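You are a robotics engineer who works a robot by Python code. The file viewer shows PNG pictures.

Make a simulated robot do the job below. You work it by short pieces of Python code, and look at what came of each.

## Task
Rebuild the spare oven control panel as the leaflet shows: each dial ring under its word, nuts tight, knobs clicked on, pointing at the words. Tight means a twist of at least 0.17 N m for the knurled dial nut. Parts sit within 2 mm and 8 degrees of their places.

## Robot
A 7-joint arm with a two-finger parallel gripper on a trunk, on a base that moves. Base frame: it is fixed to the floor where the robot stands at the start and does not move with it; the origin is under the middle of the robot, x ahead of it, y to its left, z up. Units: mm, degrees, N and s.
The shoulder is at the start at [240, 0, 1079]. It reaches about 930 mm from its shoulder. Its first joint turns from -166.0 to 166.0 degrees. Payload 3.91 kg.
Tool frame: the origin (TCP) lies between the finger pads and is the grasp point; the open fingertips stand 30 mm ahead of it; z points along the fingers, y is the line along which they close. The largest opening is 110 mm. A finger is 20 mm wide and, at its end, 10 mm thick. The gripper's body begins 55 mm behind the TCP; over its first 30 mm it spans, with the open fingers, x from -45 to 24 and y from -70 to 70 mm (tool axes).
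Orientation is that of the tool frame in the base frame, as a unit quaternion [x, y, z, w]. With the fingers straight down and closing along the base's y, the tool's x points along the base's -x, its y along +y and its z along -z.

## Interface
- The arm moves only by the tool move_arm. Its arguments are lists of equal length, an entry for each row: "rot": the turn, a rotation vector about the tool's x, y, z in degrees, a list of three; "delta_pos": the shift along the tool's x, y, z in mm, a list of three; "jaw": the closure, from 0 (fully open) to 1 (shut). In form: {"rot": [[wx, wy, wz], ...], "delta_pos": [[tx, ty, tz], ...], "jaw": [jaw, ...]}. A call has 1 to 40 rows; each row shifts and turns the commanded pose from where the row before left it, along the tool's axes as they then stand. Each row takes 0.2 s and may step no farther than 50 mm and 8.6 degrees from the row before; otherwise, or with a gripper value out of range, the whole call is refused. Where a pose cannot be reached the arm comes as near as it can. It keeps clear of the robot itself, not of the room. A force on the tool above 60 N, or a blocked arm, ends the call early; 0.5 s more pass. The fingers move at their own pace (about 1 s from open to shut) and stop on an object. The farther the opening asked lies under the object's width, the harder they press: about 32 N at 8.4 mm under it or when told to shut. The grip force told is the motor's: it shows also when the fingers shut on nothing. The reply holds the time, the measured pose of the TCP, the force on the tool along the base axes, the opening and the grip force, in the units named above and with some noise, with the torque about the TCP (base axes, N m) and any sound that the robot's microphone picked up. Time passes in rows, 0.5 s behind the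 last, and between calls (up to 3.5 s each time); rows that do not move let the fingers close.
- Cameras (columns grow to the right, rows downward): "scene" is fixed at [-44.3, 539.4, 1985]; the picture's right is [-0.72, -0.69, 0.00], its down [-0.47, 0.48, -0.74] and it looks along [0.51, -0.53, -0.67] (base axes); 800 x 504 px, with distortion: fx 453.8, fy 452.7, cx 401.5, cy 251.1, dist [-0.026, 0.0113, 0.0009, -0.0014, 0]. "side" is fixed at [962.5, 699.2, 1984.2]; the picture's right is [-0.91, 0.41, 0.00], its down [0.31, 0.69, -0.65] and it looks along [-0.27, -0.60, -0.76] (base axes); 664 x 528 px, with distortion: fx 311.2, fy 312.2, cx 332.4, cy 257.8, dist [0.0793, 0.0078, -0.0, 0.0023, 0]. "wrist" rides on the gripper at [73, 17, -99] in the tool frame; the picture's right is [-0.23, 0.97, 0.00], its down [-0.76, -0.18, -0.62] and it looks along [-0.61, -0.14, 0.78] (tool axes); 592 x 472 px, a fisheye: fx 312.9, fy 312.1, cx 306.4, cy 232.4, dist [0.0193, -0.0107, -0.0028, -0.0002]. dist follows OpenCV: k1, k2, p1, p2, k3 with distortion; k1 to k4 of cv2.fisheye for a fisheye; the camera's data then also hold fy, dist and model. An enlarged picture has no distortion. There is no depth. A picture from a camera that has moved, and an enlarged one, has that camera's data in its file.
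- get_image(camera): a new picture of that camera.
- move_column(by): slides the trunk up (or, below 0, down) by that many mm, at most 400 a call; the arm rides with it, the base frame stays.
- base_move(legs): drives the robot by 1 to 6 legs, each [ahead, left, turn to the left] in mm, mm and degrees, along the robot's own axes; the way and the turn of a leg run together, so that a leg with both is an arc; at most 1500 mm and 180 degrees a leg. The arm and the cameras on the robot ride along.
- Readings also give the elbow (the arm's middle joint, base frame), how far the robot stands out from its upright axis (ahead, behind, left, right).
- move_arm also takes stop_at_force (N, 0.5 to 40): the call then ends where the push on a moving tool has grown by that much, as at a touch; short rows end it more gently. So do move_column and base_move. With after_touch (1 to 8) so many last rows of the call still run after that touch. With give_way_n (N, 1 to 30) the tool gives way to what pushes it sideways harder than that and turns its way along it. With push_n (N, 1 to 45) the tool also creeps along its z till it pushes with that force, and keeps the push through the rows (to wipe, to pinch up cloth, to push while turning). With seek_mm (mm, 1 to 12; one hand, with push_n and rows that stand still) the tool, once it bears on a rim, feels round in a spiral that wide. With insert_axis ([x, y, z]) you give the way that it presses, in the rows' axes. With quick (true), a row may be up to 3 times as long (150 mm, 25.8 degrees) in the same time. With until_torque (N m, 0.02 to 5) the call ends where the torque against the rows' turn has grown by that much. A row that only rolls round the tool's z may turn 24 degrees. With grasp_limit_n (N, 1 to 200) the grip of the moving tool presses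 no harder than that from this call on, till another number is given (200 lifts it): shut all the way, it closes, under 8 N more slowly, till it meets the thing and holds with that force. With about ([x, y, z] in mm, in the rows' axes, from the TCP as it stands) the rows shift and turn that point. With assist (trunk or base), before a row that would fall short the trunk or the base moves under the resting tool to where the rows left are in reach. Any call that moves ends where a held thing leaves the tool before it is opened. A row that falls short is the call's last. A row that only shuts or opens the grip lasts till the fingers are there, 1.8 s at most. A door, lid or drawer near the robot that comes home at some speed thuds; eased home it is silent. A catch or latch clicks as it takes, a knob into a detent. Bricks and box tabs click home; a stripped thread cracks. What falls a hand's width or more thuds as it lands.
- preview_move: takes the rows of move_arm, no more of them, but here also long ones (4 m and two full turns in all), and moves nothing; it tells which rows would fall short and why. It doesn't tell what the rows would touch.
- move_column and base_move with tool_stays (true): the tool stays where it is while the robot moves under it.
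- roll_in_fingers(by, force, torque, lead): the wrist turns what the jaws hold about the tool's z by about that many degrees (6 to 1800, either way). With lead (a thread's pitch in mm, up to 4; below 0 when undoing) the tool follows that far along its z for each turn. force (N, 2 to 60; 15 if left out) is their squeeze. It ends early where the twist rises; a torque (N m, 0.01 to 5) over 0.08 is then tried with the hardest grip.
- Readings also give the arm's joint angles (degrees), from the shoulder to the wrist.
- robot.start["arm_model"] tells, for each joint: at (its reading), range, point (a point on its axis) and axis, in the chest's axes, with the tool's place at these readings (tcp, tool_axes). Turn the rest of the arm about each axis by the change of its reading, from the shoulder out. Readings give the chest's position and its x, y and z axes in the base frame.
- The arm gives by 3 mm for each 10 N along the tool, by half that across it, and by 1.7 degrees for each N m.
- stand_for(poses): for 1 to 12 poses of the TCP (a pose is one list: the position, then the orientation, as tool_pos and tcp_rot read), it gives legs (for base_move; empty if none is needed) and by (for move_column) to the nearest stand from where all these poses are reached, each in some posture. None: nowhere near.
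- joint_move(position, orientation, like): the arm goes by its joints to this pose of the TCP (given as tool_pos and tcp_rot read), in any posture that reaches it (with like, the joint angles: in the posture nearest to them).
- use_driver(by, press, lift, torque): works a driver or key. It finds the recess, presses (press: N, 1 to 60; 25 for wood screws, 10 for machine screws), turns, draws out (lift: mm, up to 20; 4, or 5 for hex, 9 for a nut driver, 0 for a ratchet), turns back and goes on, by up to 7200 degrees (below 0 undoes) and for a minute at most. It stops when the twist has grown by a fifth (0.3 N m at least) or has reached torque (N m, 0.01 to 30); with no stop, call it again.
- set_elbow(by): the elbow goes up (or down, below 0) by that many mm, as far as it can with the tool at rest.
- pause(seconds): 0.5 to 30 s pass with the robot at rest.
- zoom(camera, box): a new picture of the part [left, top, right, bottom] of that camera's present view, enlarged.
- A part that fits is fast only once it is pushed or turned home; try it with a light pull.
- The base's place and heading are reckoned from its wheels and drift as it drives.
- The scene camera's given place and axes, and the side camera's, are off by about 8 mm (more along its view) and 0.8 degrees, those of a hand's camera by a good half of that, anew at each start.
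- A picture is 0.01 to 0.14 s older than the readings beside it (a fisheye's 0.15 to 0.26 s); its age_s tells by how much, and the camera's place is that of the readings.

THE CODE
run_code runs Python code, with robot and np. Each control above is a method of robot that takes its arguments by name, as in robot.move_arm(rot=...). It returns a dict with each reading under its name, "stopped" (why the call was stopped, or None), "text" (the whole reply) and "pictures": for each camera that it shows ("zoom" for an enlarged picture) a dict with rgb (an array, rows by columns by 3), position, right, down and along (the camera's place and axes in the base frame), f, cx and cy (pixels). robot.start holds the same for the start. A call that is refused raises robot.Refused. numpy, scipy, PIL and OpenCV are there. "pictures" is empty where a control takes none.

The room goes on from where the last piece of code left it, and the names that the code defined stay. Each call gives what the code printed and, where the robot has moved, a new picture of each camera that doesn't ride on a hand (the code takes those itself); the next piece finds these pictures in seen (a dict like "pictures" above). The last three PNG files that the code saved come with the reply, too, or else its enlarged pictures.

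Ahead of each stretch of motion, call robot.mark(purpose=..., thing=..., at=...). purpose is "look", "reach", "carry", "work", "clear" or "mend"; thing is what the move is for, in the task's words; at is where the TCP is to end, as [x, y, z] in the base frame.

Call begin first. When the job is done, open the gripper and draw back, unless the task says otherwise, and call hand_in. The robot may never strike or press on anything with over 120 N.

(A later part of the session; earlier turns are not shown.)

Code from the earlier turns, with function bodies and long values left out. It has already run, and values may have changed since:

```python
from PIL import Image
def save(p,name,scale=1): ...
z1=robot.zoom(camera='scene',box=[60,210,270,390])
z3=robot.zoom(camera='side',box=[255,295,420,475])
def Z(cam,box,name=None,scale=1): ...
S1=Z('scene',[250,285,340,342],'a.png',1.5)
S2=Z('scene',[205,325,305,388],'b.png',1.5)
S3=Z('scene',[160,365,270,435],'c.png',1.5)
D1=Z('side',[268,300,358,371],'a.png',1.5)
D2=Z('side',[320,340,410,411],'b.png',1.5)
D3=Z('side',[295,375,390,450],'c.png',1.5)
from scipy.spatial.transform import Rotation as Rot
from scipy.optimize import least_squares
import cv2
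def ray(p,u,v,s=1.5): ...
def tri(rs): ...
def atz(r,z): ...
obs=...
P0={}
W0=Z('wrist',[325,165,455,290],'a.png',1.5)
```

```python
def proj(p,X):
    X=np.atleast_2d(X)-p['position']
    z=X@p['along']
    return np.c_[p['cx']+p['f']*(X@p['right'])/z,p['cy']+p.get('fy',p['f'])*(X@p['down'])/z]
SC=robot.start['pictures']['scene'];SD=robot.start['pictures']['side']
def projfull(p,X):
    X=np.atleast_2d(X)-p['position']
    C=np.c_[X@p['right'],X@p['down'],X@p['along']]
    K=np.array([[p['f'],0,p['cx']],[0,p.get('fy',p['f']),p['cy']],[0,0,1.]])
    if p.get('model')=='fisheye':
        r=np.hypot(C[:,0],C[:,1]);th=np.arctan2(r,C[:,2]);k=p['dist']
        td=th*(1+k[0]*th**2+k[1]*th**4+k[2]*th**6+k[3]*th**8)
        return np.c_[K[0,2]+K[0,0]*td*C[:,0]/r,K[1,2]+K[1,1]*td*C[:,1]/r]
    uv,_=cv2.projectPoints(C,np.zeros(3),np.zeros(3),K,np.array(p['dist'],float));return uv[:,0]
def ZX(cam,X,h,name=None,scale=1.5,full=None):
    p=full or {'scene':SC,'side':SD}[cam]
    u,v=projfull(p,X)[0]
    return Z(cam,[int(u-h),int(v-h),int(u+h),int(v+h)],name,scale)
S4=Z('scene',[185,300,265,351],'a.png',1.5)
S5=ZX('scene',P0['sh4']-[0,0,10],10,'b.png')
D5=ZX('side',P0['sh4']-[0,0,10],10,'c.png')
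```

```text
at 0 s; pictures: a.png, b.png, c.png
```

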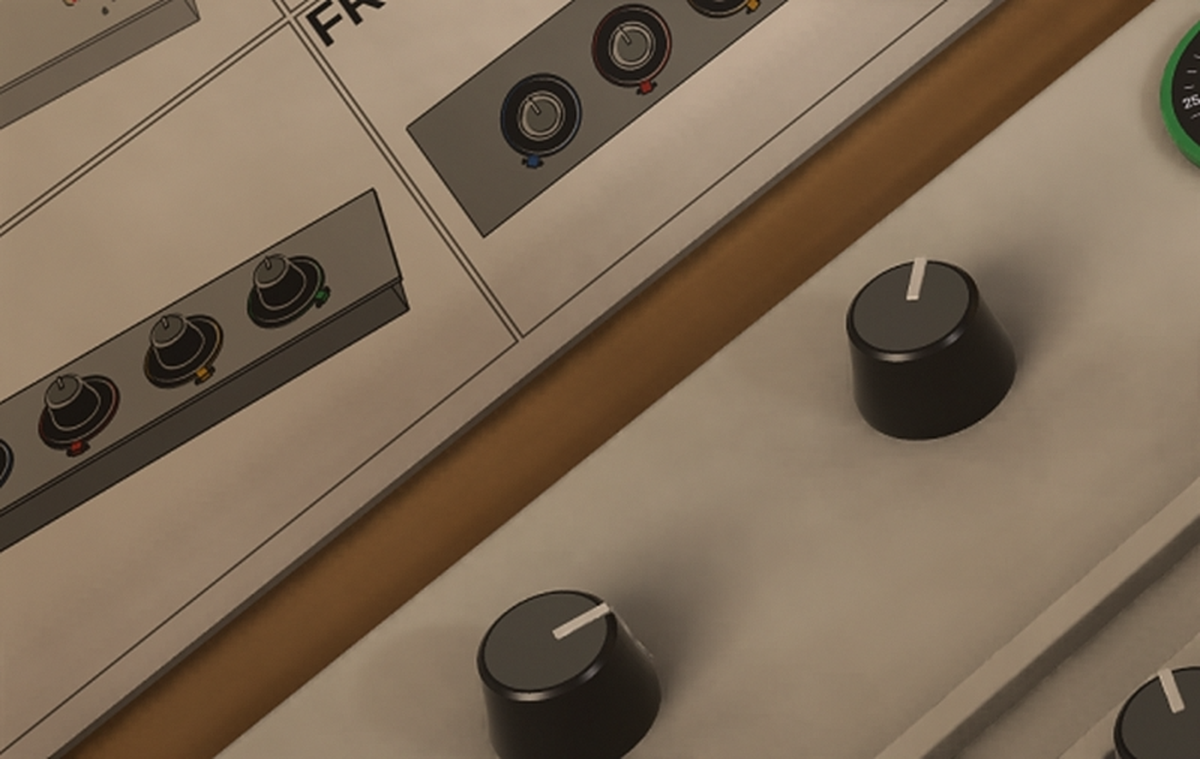

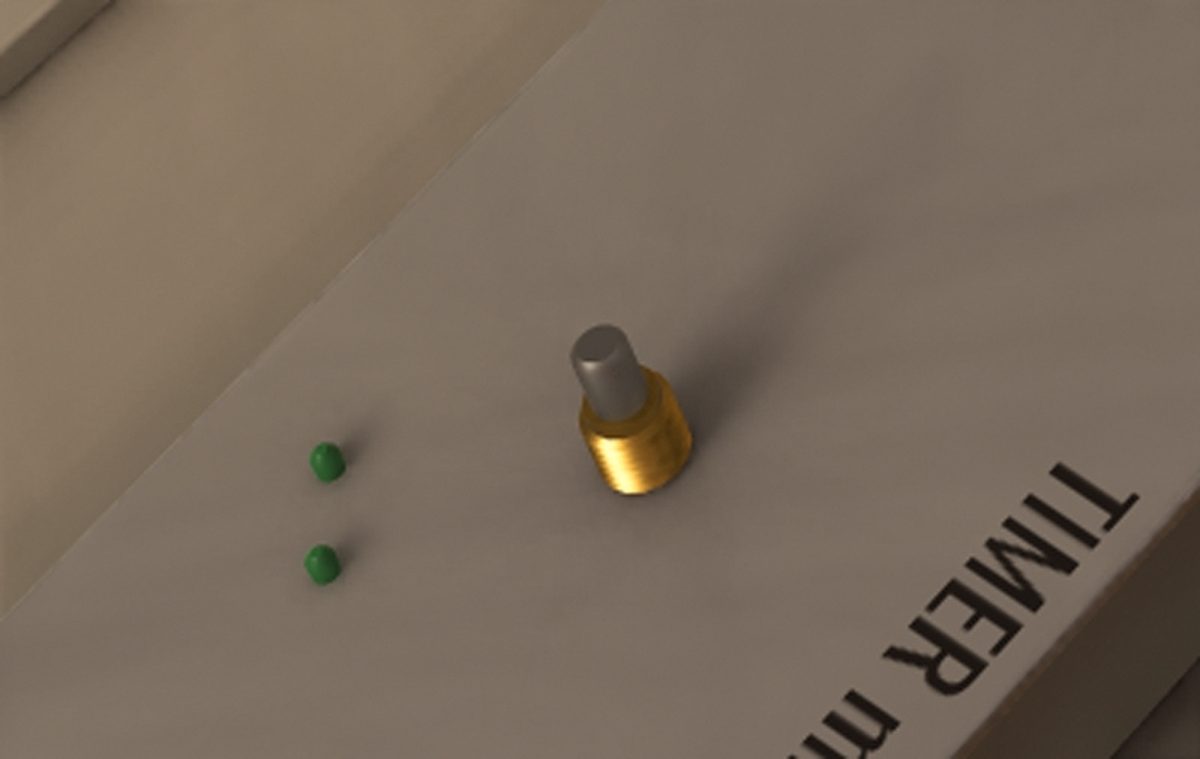

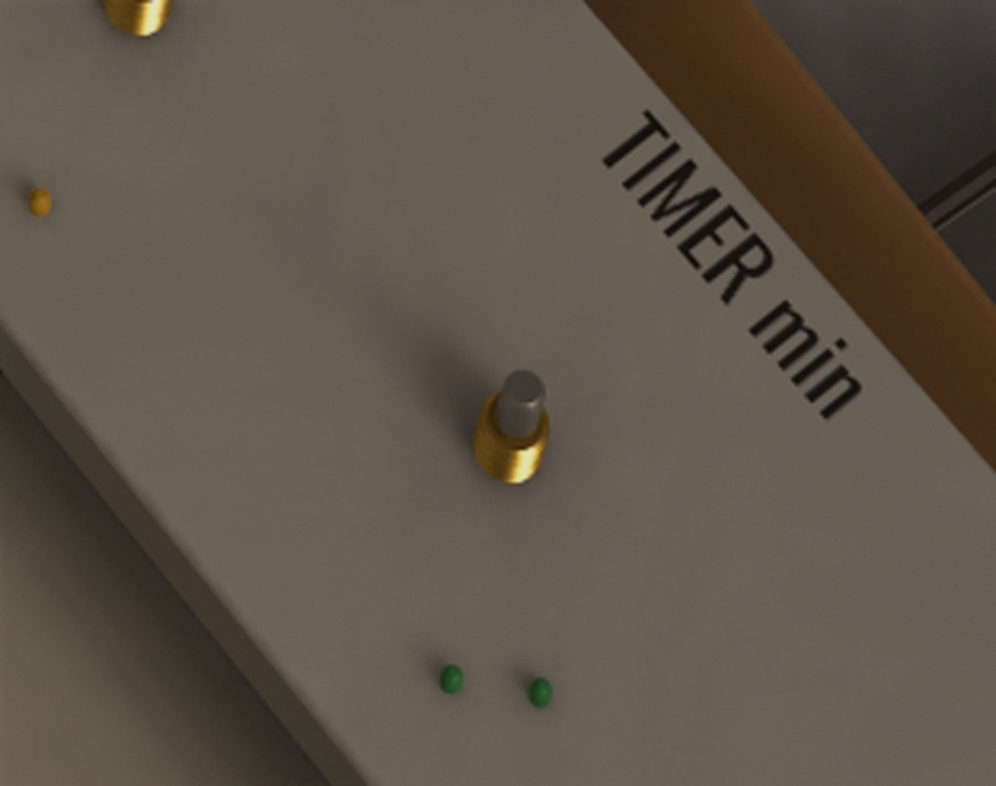

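```python
from PIL import ImageDraw
def ortho(p,c,half=45,res=0.15,grid=10):
    # top-down: image right = -y, image up = +x
    n=int(2*half/res); a=(np.arange(n)-(n-1)/2)*res
    U,V=np.meshgrid(a,a)
    X=np.c_[c[0]-V.ravel(),c[1]-U.ravel(),np.full(n*n,c[2])]
    uv=(projfull(p,X) if 'dist' in p else proj(p,X)).reshape(n,n,2).astype(np.float32)
    im=cv2.remap(p['rgb'],uv[...,0],uv[...,1],cv2.INTER_CUBIC)
    im=(255*(im/255.)**0.7).astype(np.uint8)
    if grid:
        for g in np.arange(-(half//grid)*grid,half+.1,grid):
            for h in np.arange(-(half//grid)*grid,half+.1,grid):
                cv2.circle(im,(int(round((n-1)/2+g/res)),int(round((n-1)/2+h/res))),1,(0,255,255),-1)
    return im
def circ(c,r,n=90):
    t=np.linspace(0,2*np.pi,n); return np.c_[c[0]+r*np.cos(t),c[1]+r*np.sin(t),np.full(n,c[2])]
def overlay(p,curves,scale=1.5,crop=None,gam=0.7):
    im=cv2.resize(p['rgb'],None,fx=scale,fy=scale,interpolation=cv2.INTER_CUBIC)
    im=(255*(im/255.)**gam).astype(np.uint8)
    al=[]
    for cv in curves:
        uv=((projfull(p,cv) if 'dist' in p else proj(p,cv))+.5)*scale-.5; al.append(uv)
        for q in uv: cv2.circle(im,(int(round(q[0]*8)),int(round(q[1]*8))),4,(0,255,255),-1,cv2.LINE_AA,3)
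    if crop:
        m=np.vstack(al); c=((m.min(0)+m.max(0))/2).astype(int)
        im=np.array(Image.fromarray(im).crop((c[0]-crop,c[1]-crop,c[0]+crop,c[1]+crop)))
    return im
x,e=tri([ray(S4,912,307),ray(D1,258,709)]);P0['knobA']=x;print(x,e)
P0['nutD']=atz(ray(D3,231,396),877);print(P0['nutD'])
ims=[ortho(D1,P0['blue'],42,.2),ortho(D2,P0['red'],42,.2),ortho(D3,P0['yellow'],42,.2)]
ims2=[ortho(S1,P0['green'],42,.2),ortho(S1,P0['nutA'],21,.1),ortho(S3,P0['knobD'],21,.1)]
save(np.vstack([np.hstack(ims),np.hstack(ims2)]),'a.png')
dz=lambda h:np.array([0,0,h])
a=overlay(S1,[circ(P0['nutA'],12),circ(P0['nutA']-dz(7),12),circ(P0['nutA'],5)],4,200)
b=overlay(S3,[circ(P0['knobD'],12),circ(P0['knobD']-dz(23),16)],3,200)
c=overlay(S5,[circ(P0['sh4'],3,20),circ(P0['sh4']-dz(23),5,30),circ(P0['sh4']-dz(12),5,30)],2.5,200)
d=overlay(S1,[circ(P0['green'],28),circ(P0['green']-dz(4),28),circ(P0['green'],5)],2,200)
e=overlay(S3,[circ(P0['yellow'],28),circ(P0['yellow']-dz(4),28),circ(P0['yellow'],5)],2,200)
f=overlay(S2,[circ(P0['red'],28),circ(P0['red']-dz(4),28),circ(P0['red'],5)],2,200)
save(np.vstack([np.hstack([a,b,c]),np.hstack([d,e,f])]),'b.png')
```

```text
[912.83 232.08 892.17] [0.8, 0.8]
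[886.46 407.97 877.  ]
at 0 s; pictures: a.png, b.png
```

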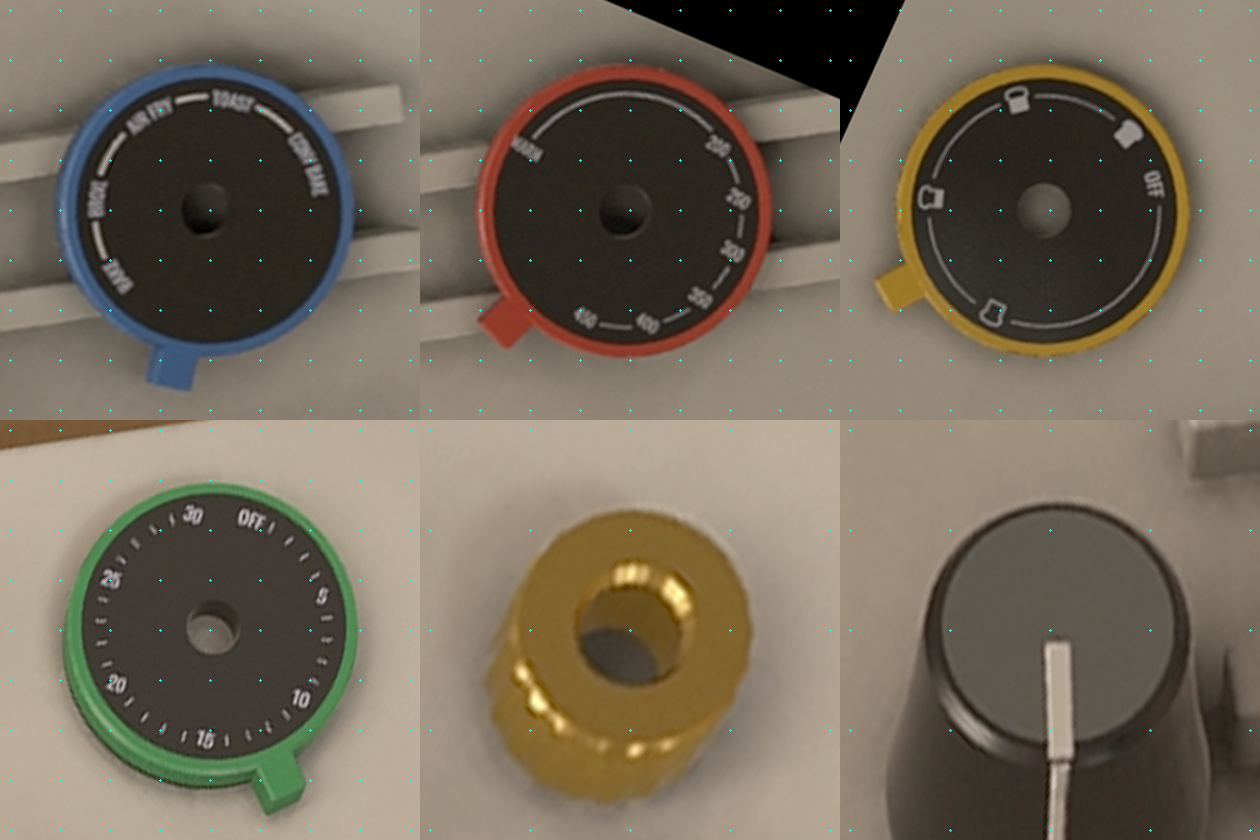

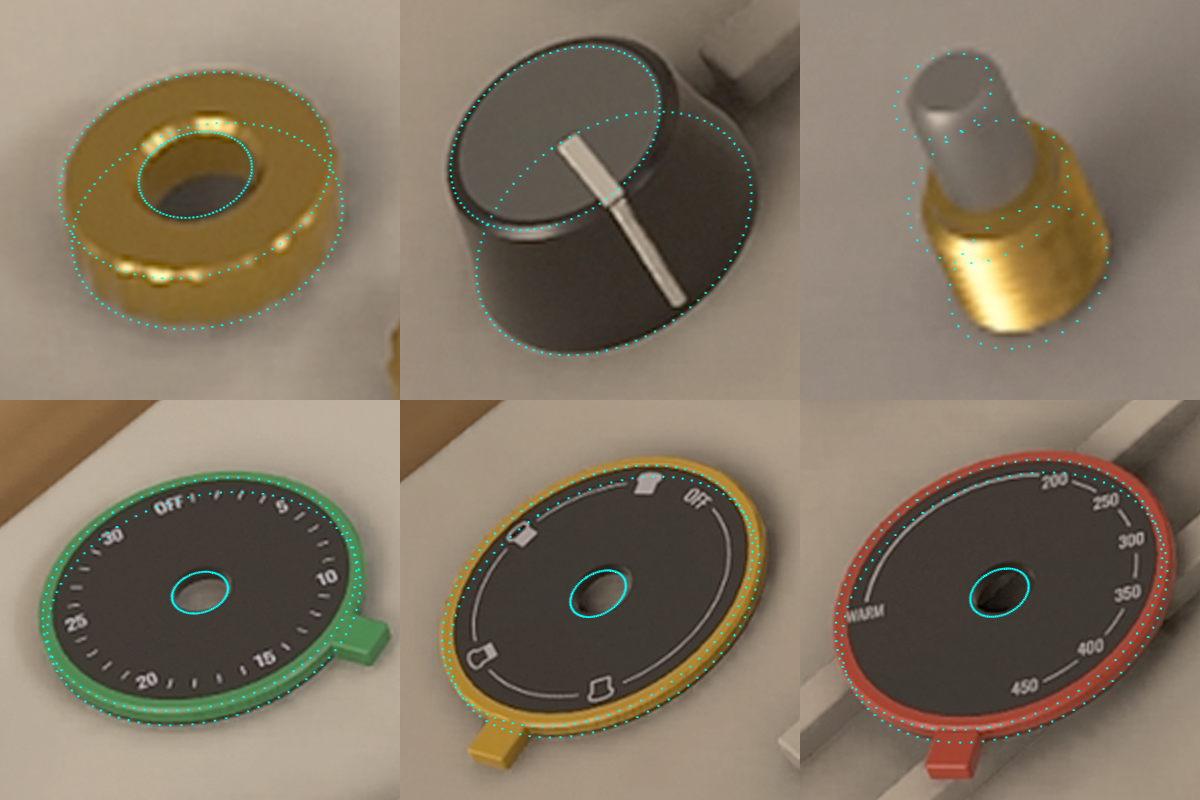

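```python
def rayfull(p,u,v):
    K=np.array([[p['f'],0,p['cx']],[0,p.get('fy',p['f']),p['cy']],[0,0,1.]])
    if p.get('model')=='fisheye':
        q=cv2.fisheye.undistortPoints(np.array([[[u,v]]],float),K,np.array(p['dist'],float))[0,0]
    else: q=cv2.undistortPoints(np.array([[[u,v]]],float),K,np.array(p['dist'],float))[0,0]
    d=p['right']*q[0]+p['down']*q[1]+p['along'];return np.array(p['position']),d/np.linalg.norm(d)
print('table edge',[atz(rayfull(SD,*q),862) for q in [(335,292),(420,400),(480,478)]])
zz=z1['pictures']['zoom']
print('leaflet bottom',atz(ray(zz,652,246,1),862),atz(ray(zz,333,500,1),862))
print('leaflet top',tri([ray(zz,513,33,1),rayfull(SD,198,349)]),tri([ray(zz,133,263,1),rayfull(SD,255,507)]))
def Rpsi(psi):
    a=np.radians(psi); x=np.array([np.cos(a),np.sin(a),0]); z=np.array([0,0,-1.]); return Rot.from_matrix(np.c_[x,np.cross(z,x),z])
def pose(p,psi): return [float(v) for v in p]+[float(v) for v in Rpsi(psi).as_quat()]
poses=[pose([833,170,905],169),pose([709,166,1000],-33),pose([861,487,900],119),pose([861,487,1000],119),pose([926,133,900],205),pose([658,402,940],57),pose([766,492,900],120),pose([758,63,900],100),pose([886,408,900],120)]
r=robot.stand_for(poses=poses);print(r['text'])
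AM=robot.start['arm_model']
def fk(q):
    R=np.eye(3);t=np.zeros(3);pts=[]
    for i in range(7):
        ax=np.array(AM['axis'][i]);ax/=np.linalg.norm(ax);pt=np.array(AM['point'][i])
        pts.append(R@pt+t)
        Ri=Rot.from_rotvec(ax*np.radians(q[i]-AM['at'][i])).as_matrix()
        t=t+R@(pt-Ri@pt);R=R@Ri
    return R@np.array(AM['tcp'])+t,R@np.array(AM['tool_axes']).T,pts
pp=np.array(AM['point']);print(np.linalg.norm(pp[3]-pp[1]),np.linalg.norm(pp[5]-pp[3]))
ims=[ortho(D1,P0['knobA'],21,.1),ortho(D1,P0['knobB'],21,.1),ortho(D3,P0['knobC'],21,.1)]
save(np.hstack(ims),'a.png')
zc=z3['pictures']['zoom']
save(ortho(zc,[800,290,870],290,.6,50),'b.png')
G1=Z('scene',[335,205,445,335],'c.png')
```

```text
table edge [array([632.72,  -2.17, 862.  ]), array([554.19, 510.08, 862.  ]), array([520.94, 744.5 , 862.  ])]
leaflet bottom [1003.86  150.15  862.  ] [940.66 556.58 862.  ]
leaflet top (array([1152.63,  169.67, 1114.1 ]), [0.5, 0.5]) (array([1089.99,  578.37, 1115.12]), [1.8, 1.8])
legs: [[150.0, 150.0, 0.0]]
by: 0.0
361.72709326231006 361.69246605369045
at 0 s; pictures: scene, side, a.png, b.png, c.png
```

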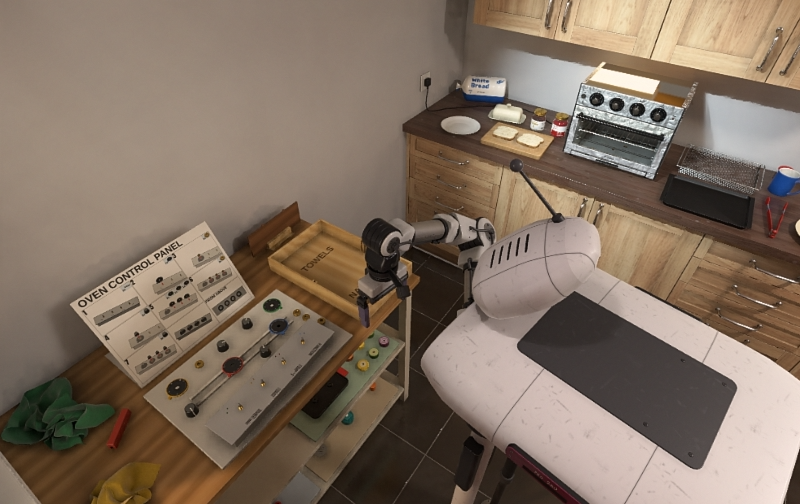

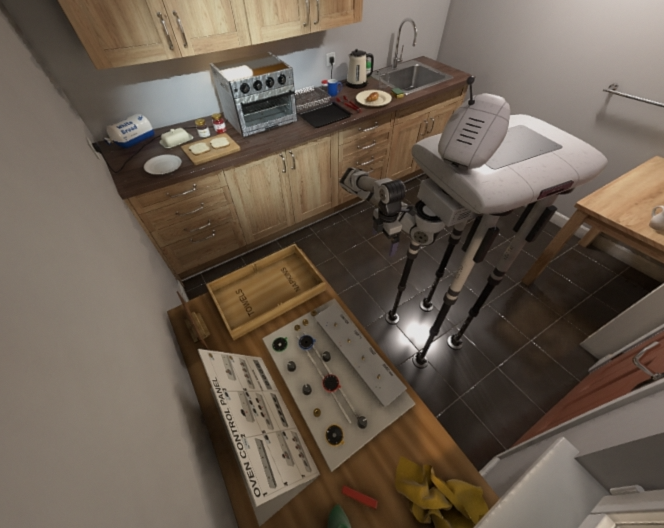

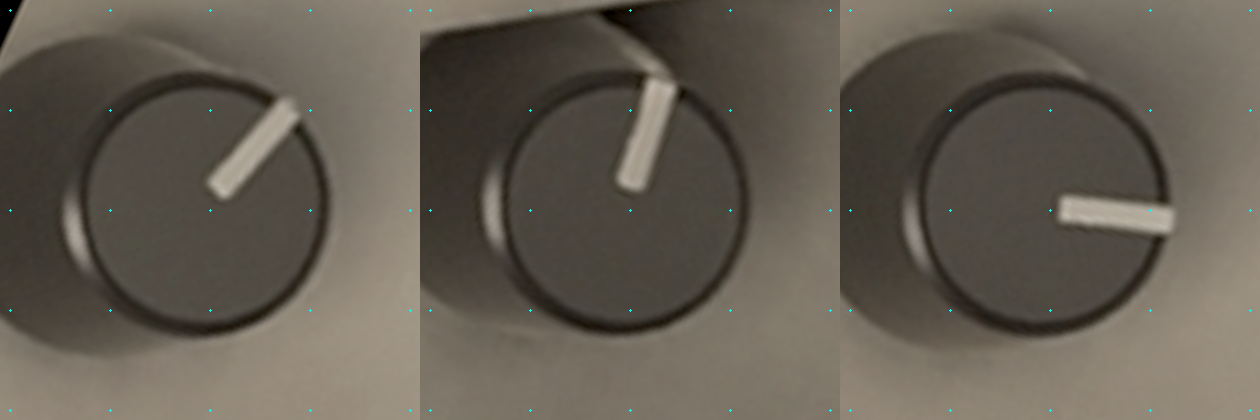

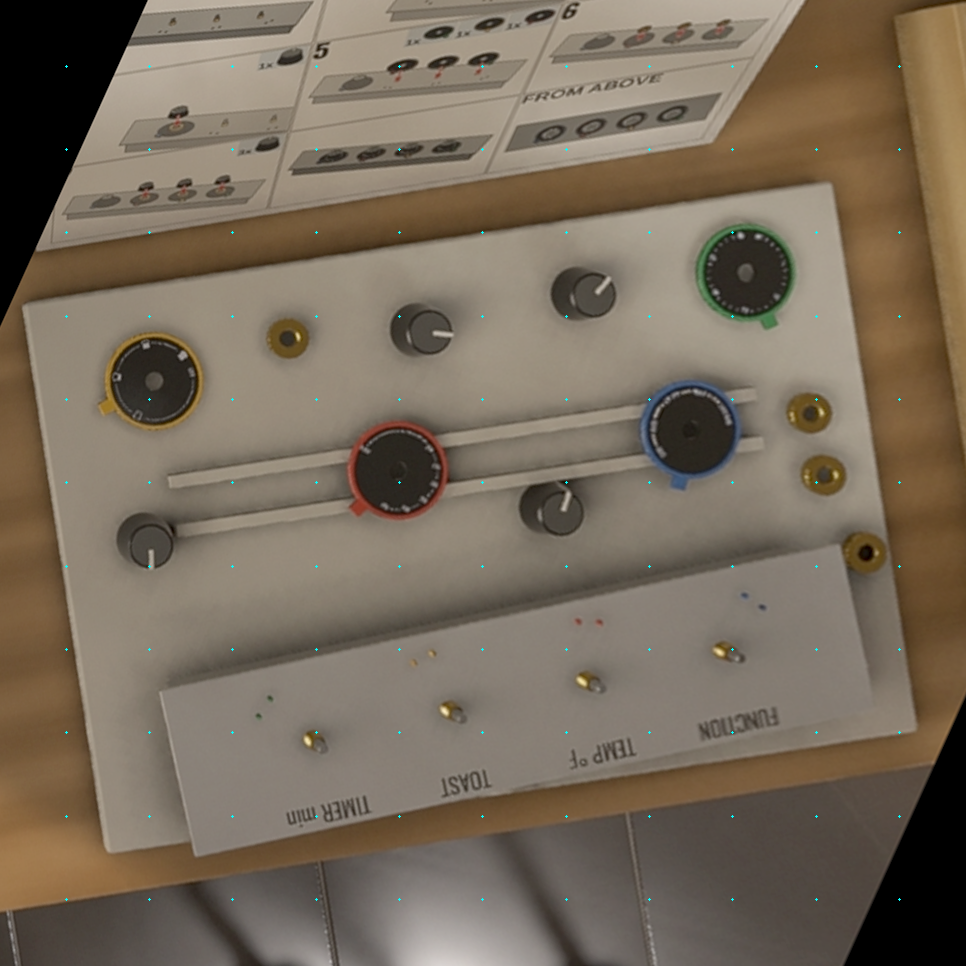

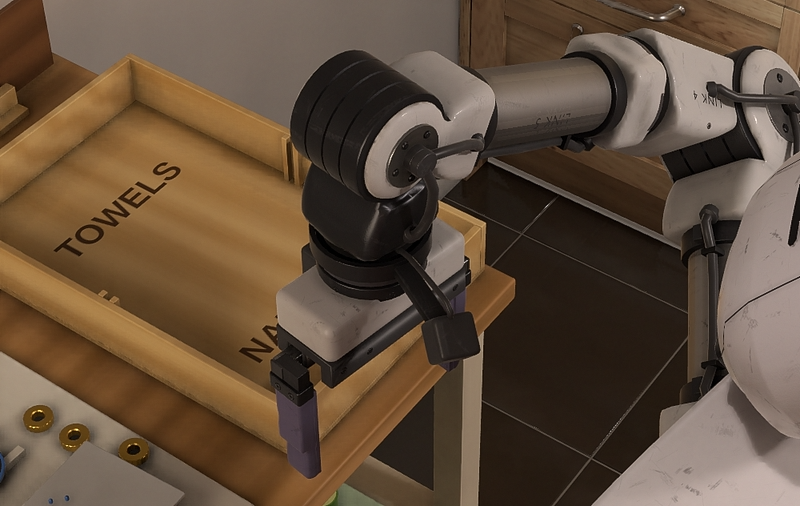

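```python
LOG=[]
ST=robot.start
def upd(r,show=True):
    global ST
    if 'tool_pos' in r: ST=r
    LOG.append({k:v for k,v in r.items() if k!='pictures'})
    if show:
        print('\n'.join(l for l in r['text'].split('\n') if not l.startswith(('chest axes','stands out','trunk travel'))))
        print('psi',round(psi_of(Rot.from_quat(r['tcp_rot'])),2),'zaxis',np.degrees(Rot.from_quat(r['tcp_rot']).as_matrix()[:2,2]))
    return r
def psi_of(R):
    m=R.as_matrix();return np.degrees(np.arctan2(m[1,0],m[0,0]))
robot.mark(purpose='reach',thing='blue dial ring',at=[833,170,903])
r=upd(robot.base_move(legs=[[105,135,0]]))
w=robot.get_image(camera='wrist');print(w.keys(),w['text']);WF=w['pictures']['wrist'];save(WF,'a.png',1.5)
for i in range(4):
    q=robot.get_image(camera='wrist')['pictures']['wrist'];print(q['position'],q['right']*100,q['along']*100)
```

```text
clock: 2.0
tool_pos: [582.5, 184.6, 1174.6]
tcp_rot: [-0.002, 1.0, 0.0, 0.0]
force: [-0.2, 0.4, -0.4]
ft_torque: [0.02, 0.01, -0.02]
grip_width: 110.3
grip_force: 0.1
joint angles: [55.6, 106.6, -40.8, 126.4, -43.5, 114.5, -90.9]
elbow: [554.6, -128.9, 1209.2]
robot x, y, heading: [105.4, 133.8, 0.3]
chest position: [242.8, 132.4, 1079.0]
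psi -179.77 zaxis [0. 0.]
dict_keys(['stopped', 'text', 'taken', 'pictures']) taken
[ 509.7  201.6 1273.5] [22.33 97.47 -0.19] [ 60.76 -14.07 -78.17]
[ 509.7  201.6 1273.5] [22.33 97.47 -0.19] [ 60.76 -14.07 -78.17]
[ 509.7  201.6 1273.5] [22.33 97.47 -0.19] [ 60.76 -14.07 -78.17]
[ 509.7  201.6 1273.5] [22.33 97.47 -0.19] [ 60.76 -14.07 -78.17]
at 2 s; pictures: scene, side, a.png
```

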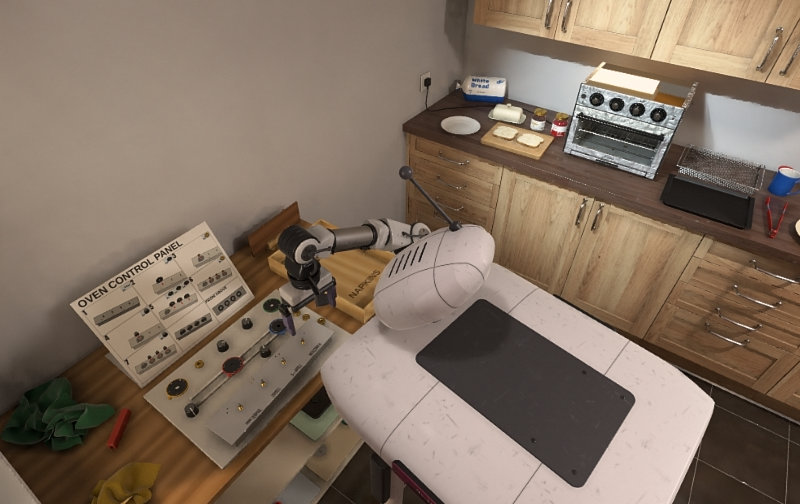

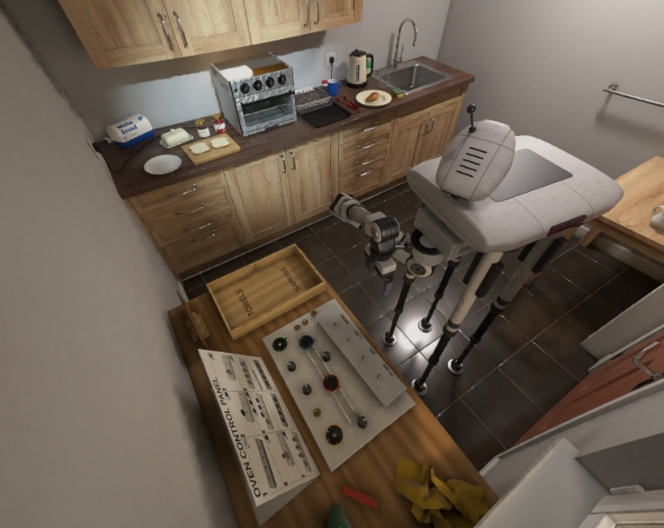

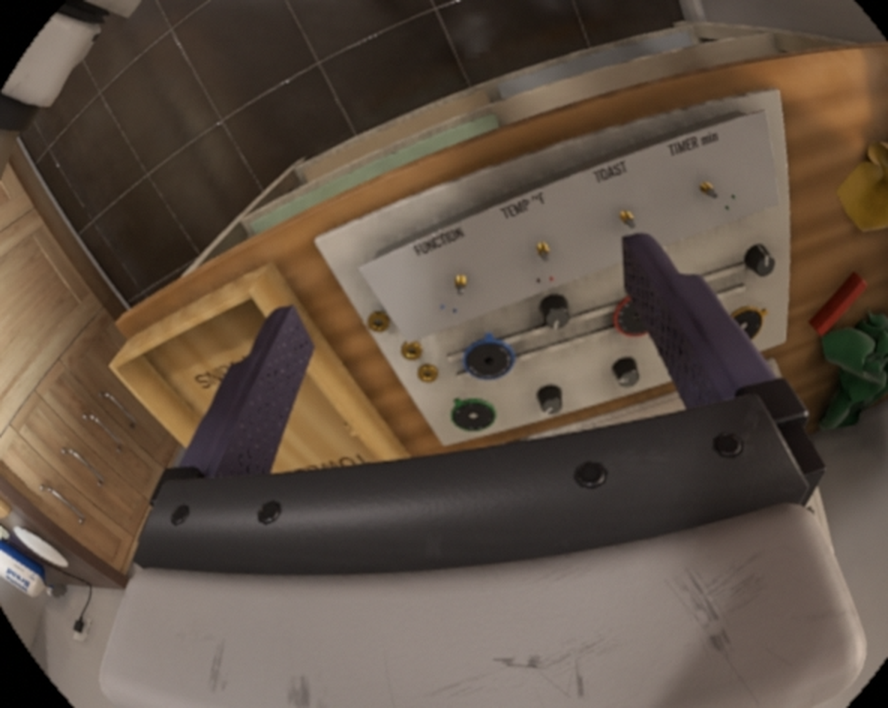

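```python
from scipy import ndimage as ndi
CAL={'wrist':np.zeros(6),'scene':np.zeros(6),'side':np.zeros(6)}
def cor(p,cam,d=None):
    d=CAL[cam] if d is None else d
    M=np.c_[p['right'],p['down'],p['along']];U,_,Vt=np.linalg.svd(M);M=U@Vt
    q=dict(p);q['position']=np.array(p['position'])+M@d[3:]
    M=M@Rot.from_rotvec(np.radians(d[:3])).as_matrix()
    q['right'],q['down'],q['along']=M.T;return q
P={k:v.copy() for k,v in P0.items() if not k.startswith(('tab','pc'))}
def shot(cam,X,rad,full):
    X=np.array(X,float)
    uv=projfull(full,X+np.array([[a,b,c] for a in(-1,1) for b in(-1,1) for c in(-.5,.5)])*rad*.8)
    c=projfull(full,X)[0];h=max(np.abs(uv-c).max(),12)
    H,W=full['rgb'].shape[:2]
    if not(5<c[0]<W-5 and 5<c[1]<H-5): return None
    box=[int(max(0,c[0]-h)),int(max(0,c[1]-h)),int(min(W,c[0]+h)),int(min(H,c[1]+h))]
    return cor(Z(cam,box),cam)
def chroma(rgb,col):
    f=rgb.astype(float)+4;s=f.sum(2);r,g,b=(f[...,i]/s for i in range(3))
    return {'b':b-r,'r':r-g,'y':(r+g)/2-b,'g':g-r}[col]
def sample(p,img,X):
    uv=proj(p,X.reshape(-1,3));return ndi.map_coordinates(img,[uv[:,1],uv[:,0]],order=1,mode='nearest').reshape(X.shape[:-1])
def fitcirc(xy,c,r,fix=False,fs=.12):
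    f=lambda a:np.hypot(xy[:,0]-a[0],xy[:,1]-a[1])-(r if fix else a[2])
    a=np.r_[c[:2],r]
    for s in (1.,.3,fs): a=least_squares(f,a,loss='cauchy',f_scale=s).x
    return a,np.mean(np.abs(f(a))<2.5*fs)
def findcirc(p,img,c,r,sign,search,w=1.0):
    c=np.array(c,float);t=np.linspace(0,2*np.pi,120,endpoint=False);e=np.c_[np.cos(t),np.sin(t),0*t]
    img=ndi.gaussian_filter(img,1)
    if search:
        g=np.arange(-search,search+.01,.5);G=np.array([[a,b,0] for a in g for b in g])
        X=c+G[:,None]
        dd=sign*(sample(p,img,X+e[::2]*(r+.7))-sample(p,img,X+e[::2]*(r-.7)))
        sc=np.sort(dd,1)[:,15:40].mean(1)
        c=c+G[np.argmax(sc)]
    for it in range(3):
        rr=r+np.arange(-w,w+.001,.04)
        v=sample(p,img,c+e[:,None]*rr[None,:,None]);dv=sign*ndi.gaussian_filter1d(v,4,axis=1,order=1,mode='nearest')
        xy=(c+e*rr[dv.argmax(1)][:,None])[:,:2]
        a,q=fitcirc(xy,c,r);c[:2]=a[:2];r=a[2]
    return c,r,q
def gray(p): return np.log(p['rgb'].astype(float).max(2)+10)
def m_ring(p,c,col,search=8):
    c,r,q=findcirc(p,gray(p),c,26.3,1,search,1.2)
    t=np.radians(np.arange(0,360,.25));e=np.c_[np.cos(t),np.sin(t),0*t]
    v=sample(p,chroma(p['rgb'],col),c-dz(2)+e[:,None]*np.arange(32,34.1,.5)[None,:,None]).mean(1)
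    v=ndi.gaussian_filter1d(v,2,mode='wrap');k=ndi.uniform_filter1d(v,50,mode='wrap').argmax()
    vv=np.roll(v,80-k)[:161];th=(np.median(vv[65:96])+np.median(np.r_[vv[:25],vv[-25:]]))/2
    ang=(k+np.mean(np.nonzero(vv>th)[0])-80)*.25
    return c,dict(r=round(r,2),q=round(q,2),ang=round(ang,1)),[circ(c,r),c+np.outer(np.arange(28,37),[np.cos(np.radians(ang)),np.sin(np.radians(ang)),0])]
def m_knob(p,c,search=8):
    c,r,q=findcirc(p,gray(p),c,11.6,-1,search,.8)
    t=np.radians(np.arange(0,360,.5));e=np.c_[np.cos(t),np.sin(t),0*t]
    v=sample(p,gray(p),c+dz(.1)+e[:,None]*np.arange(6,10.6,.5)[None,:,None]).mean(1)
    k=ndi.uniform_filter1d(v,30,mode='wrap').argmax();vv=np.clip(np.roll(v,40-k)[:81]-np.median(v)-.1,0,None)
    ang=(k+(vv*np.arange(81)).sum()/(vv.sum()+1e-9)-40)*.5
    return c,dict(r=round(r,2),q=round(q,2),ang=round(ang,1)),[circ(c,r,50),c+np.outer(np.arange(0,14),[np.cos(np.radians(ang)),np.sin(np.radians(ang)),0])]
def blobs(p,col,th,amin=8):
    ch=ndi.gaussian_filter(chroma(p['rgb'],col),.8);bg=np.median(ch)
    lab,n=ndi.label(ch>bg+th);out=[]
    for i,s in enumerate(ndi.find_objects(lab)):
        ys,xs=np.nonzero(lab[s]==i+1)
        if len(xs)>=amin: out.append(np.c_[xs+s[1].start,ys+s[0].start])
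    return out
def m_cyl(p,c,r,h,th=.09):
    u=proj(p,c-dz(h/2))[0];px=p['f']/((c-p['position'])@p['along'])
    B=blobs(p,'y',th,(r*px)**2*.8);B=min(B,key=lambda b:np.linalg.norm(b.mean(0)-u))
    t=np.linspace(0,2*np.pi,72,endpoint=False);n=np.c_[np.cos(t),np.sin(t)]
    sup=(B@n.T).max(0)+.3
    def cur(a):
        cc=np.r_[a[:2],c[2]];return [circ(cc-dz(.3),a[2],60),circ(cc-dz(h-.3),a[2],60)]
    f=lambda a:((proj(p,np.vstack(cur(a)))@n.T).max(0)-sup)/px
    a=least_squares(f,np.r_[c[:2],r]).x;a=least_squares(f,a,loss='cauchy',f_scale=.15).x
    return np.r_[a[:2],c[2]],dict(r=round(a[2],2),q=round(np.mean(np.abs(f(a))<.3),2)),cur(a)
def m_pegs(p,a,b,col):
    px=p['f']/((a-p['position'])@p['along'])
    B=[x.mean(0) for x in blobs(p,col,.085,(px**2)*3) if len(x)<px**2*35]
    C=[atz(ray(p,*u,1),a[2]) for u in B];best=None
    for i,x in enumerate(C):
        for j,y in enumerate(C):
            s=np.linalg.norm((y-x)-(b-a))+.05*np.linalg.norm(x-a)
            if i!=j and (best is None or s<best[0]): best=(s,x,y)
    if best is None or best[0]>2.5: return None
    return best[1:]
VIEWS=[]
def thumb(p,curves,label,size=240):
    uv=proj(p,np.vstack(curves));ext=(uv.max(0)-uv.min(0)).max()*1.35+6
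    im=np.ascontiguousarray(overlay(p,curves,min(6,size/ext),size//2));cv2.putText(im,label,(3,14),0,.5,(255,255,255),1);return im
def sheet(th,name,n=5):
    while len(th)%n: th.append(th[0]*0)
    save(np.vstack([np.hstack(th[i:i+n]) for i in range(0,len(th),n)]),name)
def survey(cam,names,name='a.png',search=8,add=True):
    raw=robot.get_image(camera=cam)['pictures'][cam];full=cor(raw,cam);M=np.c_[full['right'],full['down'],full['along']]
    V=dict(cam=cam,raw={k:raw[k] for k in('position','right','down','along')},obs={},info={},pics={},at={});th=[]
    def put(k,X):
        d=M.T@(X-full['position']);V['obs'][k]=d/np.linalg.norm(d);V['at'][k]=X
    for k in names:
        try:
            if k in('pb','pr','py','pg'):
                p=shot(cam,(P[k+'1']+P[k+'2'])/2,10+search,full);a,b=m_pegs(p,P[k+'1'],P[k+'2'],k[1])
                put(k+'1',a);put(k+'2',b);cv=[circ(a,1.6,12),circ(b,1.6,12)];print(k,a-P[k+'1'],b-P[k+'2'])
            else:
                if k.startswith('nut'): p=shot(cam,P[k],16+search,full);c,i,cv=m_cyl(p,P[k],12,7)
                elif k.startswith('bu'): p=shot(cam,P[k],14+search,full);c,i,cv=m_cyl(p,P[k],4.8,11)
                elif k.startswith('knob'): p=shot(cam,P[k],16+search,full);c,i,cv=m_knob(p,P[k],search)
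                else: p=shot(cam,P[k],36+search,full);c,i,cv=m_ring(p,P[k],k[0],search)
                print(k,c,c-P[k],{a:float(b) for a,b in i.items()})
                if i['q']>.6: put(k,c);V['info'][k]=i
            V['pics'][k]=p;th.append(thumb(p,cv,k))
        except Exception as ex: print(k,'failed',repr(ex)[:60])
    if th and name: sheet(th,name)
    if add: VIEWS.append(V)
    return V
for i in '1234': P['bu'+i]=P.pop('sh'+i)-dz(11.5)
ALL=['pb','pr','py','pg','bu1','bu2','bu3','bu4','blue','red','green','yellow','nutA','nutB','nutC','nutD','knobA','knobB','knobC','knobD']
v=survey('scene',ALL,'a.png',4);v=survey('side',ALL,'b.png',4);v=survey('wrist',ALL,'c.png',18)
```

```text
pb [-0.31 -0.29 -0.  ] [-0.36 -0.16  0.38]
pr [ 0.22 -0.52 -0.  ] [ 0.21 -0.6  -0.01]
py [ 0.13 -0.92 -0.  ] [ 0.33 -0.96 -0.01]
pg [ 0.01 -1.08  0.  ] [ 0.11 -1.11  0.04]
bu1 [708.48 165.68 919.57] [-0.24 -0.1   0.  ] {'r': 4.76, 'q': 0.9}
bu2 [691.64 244.09 919.49] [ 0.01 -0.25  0.  ] {'r': 4.75, 'q': 0.92}
bu3 [674.8  322.53 919.23] [-0.1  -0.39  0.  ] {'r': 4.73, 'q': 0.89}
bu4 [657.56 401.12 919.74] [-0.23 -0.55  0.  ] {'r': 4.74, 'q': 0.89}
blue [833.36 169.64 881.31] [ 0.25 -0.68  0.  ] {'r': 26.63, 'q': 0.79, 'ang': 168.5}
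red [809.67 342.66 881.12] [ 0.62 -1.1   0.  ] {'r': 26.58, 'q': 0.99, 'ang': 133.8}
green [926.53 132.37 873.2 ] [ 0.51 -0.77  0.  ] {'r': 26.61, 'q': 0.94, 'ang': 144.8}
yellow [861.89 485.59 874.18] [ 0.48 -1.11  0.  ] {'r': 26.6, 'q': 1.0, 'ang': 118.9}
nutA [841.69  95.82 876.45] [-0.36 -0.27  0.  ] {'r': 12.12, 'q': 0.72}
nutB [804.64  87.45 876.7 ] [-0.24 -0.11  0.  ] {'r': 12.15, 'q': 0.88}
nutC [758.45  63.5  876.53] [ 0.04 -0.01  0.  ] {'r': 12.17, 'q': 0.78}
nutD [886.8  406.17 877.  ] [ 0.34 -1.8   0.  ] {'r': 12.23, 'q': 0.97}
knobA [913.59 231.38 892.17] [ 0.75 -0.7   0.  ] {'r': 11.56, 'q': 0.98, 'ang': 319.7}
knobB [784.74 250.66 892.81] [ 0.31 -0.71  0.  ] {'r': 11.57, 'q': 0.99, 'ang': 342.9}
knobC [891.4  327.64 892.93] [ 0.28 -0.95  0.  ] {'r': 11.57, 'q': 0.99, 'ang': 264.9}
knobD [765.82 491.12 893.19] [ 0.1  -0.79  0.  ] {'r': 11.6, 'q': 0.97, 'ang': 181.1}
pb [0.2  0.65 0.  ] [0.18 0.89 0.38]
pr [0.19 0.91 0.  ] [ 0.16  0.89 -0.01]
py [-0.17  0.98  0.  ] [ 0.    0.98 -0.01]
pg [-0.29  1.3   0.  ] [-0.17  1.3   0.04]
bu1 [709.05 166.86 919.57] [0.33 1.08 0.  ] {'r': 4.81, 'q': 0.79}
bu2 [691.88 245.67 919.49] [0.25 1.33 0.  ] {'r': 4.79, 'q': 0.81}
bu3 [674.67 324.42 919.23] [-0.23  1.5   0.  ] {'r': 4.81, 'q': 0.82}
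bu4 [657.67 403.47 919.74] [-0.12  1.8   0.  ] {'r': 4.85, 'q': 0.82}
blue [832.89 170.73 881.31] [-0.22  0.42  0.  ] {'r': 26.62, 'q': 1.0, 'ang': 168.4}
red [808.49 344.46 881.12] [-0.57  0.7   0.  ] {'r': 26.6, 'q': 0.98, 'ang': 133.8}
green [925.8 133.4 873.2] [-0.23  0.26  0.  ] {'r': 26.6, 'q': 1.0, 'ang': 205.5}
yellow [861.04 487.96 874.18] [-0.37  1.27  0.  ] {'r': 26.61, 'q': 1.0, 'ang': 118.5}
nutA [842.08  96.5  876.45] [0.02 0.41 0.  ] {'r': 12.15, 'q': 0.93}
nutB [804.98  88.08 876.7 ] [0.09 0.52 0.  ] {'r': 12.15, 'q': 0.94}
nutC [758.67  63.82 876.53] [0.26 0.31 0.  ] {'r': 12.1, 'q': 0.86}
nutD [886.67 408.17 877.  ] [0.21 0.2  0.  ] {'r': 12.18, 'q': 0.94}
knobA [913.25 232.89 892.17] [0.41 0.81 0.  ] {'r': 11.63, 'q': 0.97, 'ang': 318.2}
knobB [784.9  252.19 892.81] [0.47 0.82 0.  ] {'r': 11.64, 'q': 0.96, 'ang': 342.3}
knobC [891.46 329.6  892.93] [0.34 1.   0.  ] {'r': 11.62, 'q': 0.99, 'ang': 263.0}
knobD [765.71 493.64 893.19] [-0.02  1.74  0.  ] {'r': 11.65, 'q': 0.98, 'ang': 181.1}
pb [  7.47 -10.87   0.  ] [  7.17 -10.98   0.38]
pr [  7.33 -13.63  -0.  ] [  7.19 -14.07  -0.01]
py failed TypeError('cannot unpack non-iterable NoneType object')
pg [  6.67 -20.79   0.  ] [  7.08 -21.16   0.04]
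bu1 [716.57 154.52 919.57] [  7.85 -11.27   0.  ] {'r': 4.5, 'q': 0.74}
bu2 [699.43 230.42 919.49] [  7.8  -13.92   0.  ] {'r': 4.51, 'q': 0.78}
bu3 [682.44 306.28 919.23] [  7.53 -16.64   0.  ] {'r': 4.55, 'q': 0.74}
bu4 [665.25 381.77 919.74] [  7.46 -19.9    0.  ] {'r': 4.49, 'q': 0.79}
blue [839.18 158.59 881.31] [  6.07 -11.72   0.  ] {'r': 25.96, 'q': 1.0, 'ang': 168.8}
red [814.07 327.5  881.12] [  5.02 -16.26   0.  ] {'r': 25.98, 'q': 0.59, 'ang': 125.9}
green [931.27 122.35 873.2 ] [  5.24 -10.79   0.  ] {'r': 26.06, 'q': 1.0, 'ang': 205.4}
yellow [856.44 471.26 874.18] [ -4.96 -15.44   0.  ] {'r': 25.72, 'q': 0.29, 'ang': 24.6}
nutA [848.49  86.08 876.45] [  6.43 -10.01   0.  ] {'r': 11.78, 'q': 0.96}
nutB [812.14  77.88 876.7 ] [ 7.26 -9.68  0.  ] {'r': 11.76, 'q': 0.93}
nutC [767.22  54.39 876.53] [ 8.8  -9.12  0.  ] {'r': 11.84, 'q': 0.99}
nutD [947.43 363.33 877.  ] [ 60.96 -44.63   0.  ] {'r': 19.58, 'q': 0.32}
knobA [916.58 219.3  892.17] [  3.74 -12.79   0.  ] {'r': 11.22, 'q': 0.95, 'ang': 322.3}
knobB [790.46 237.21 892.81] [  6.04 -14.16   0.  ] {'r': 11.26, 'q': 1.0, 'ang': 344.2}
knobC [893.55 312.61 892.93] [  2.43 -15.99   0.  ] {'r': 11.2, 'q': 0.95, 'ang': 266.8}
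knobD [747.58 508.51 893.19] [-18.15  16.6    0.  ] {'r': 11.36, 'q': 0.52, 'ang': 259.5}
at 2 s; pictures: a.png, b.png, c.png
```

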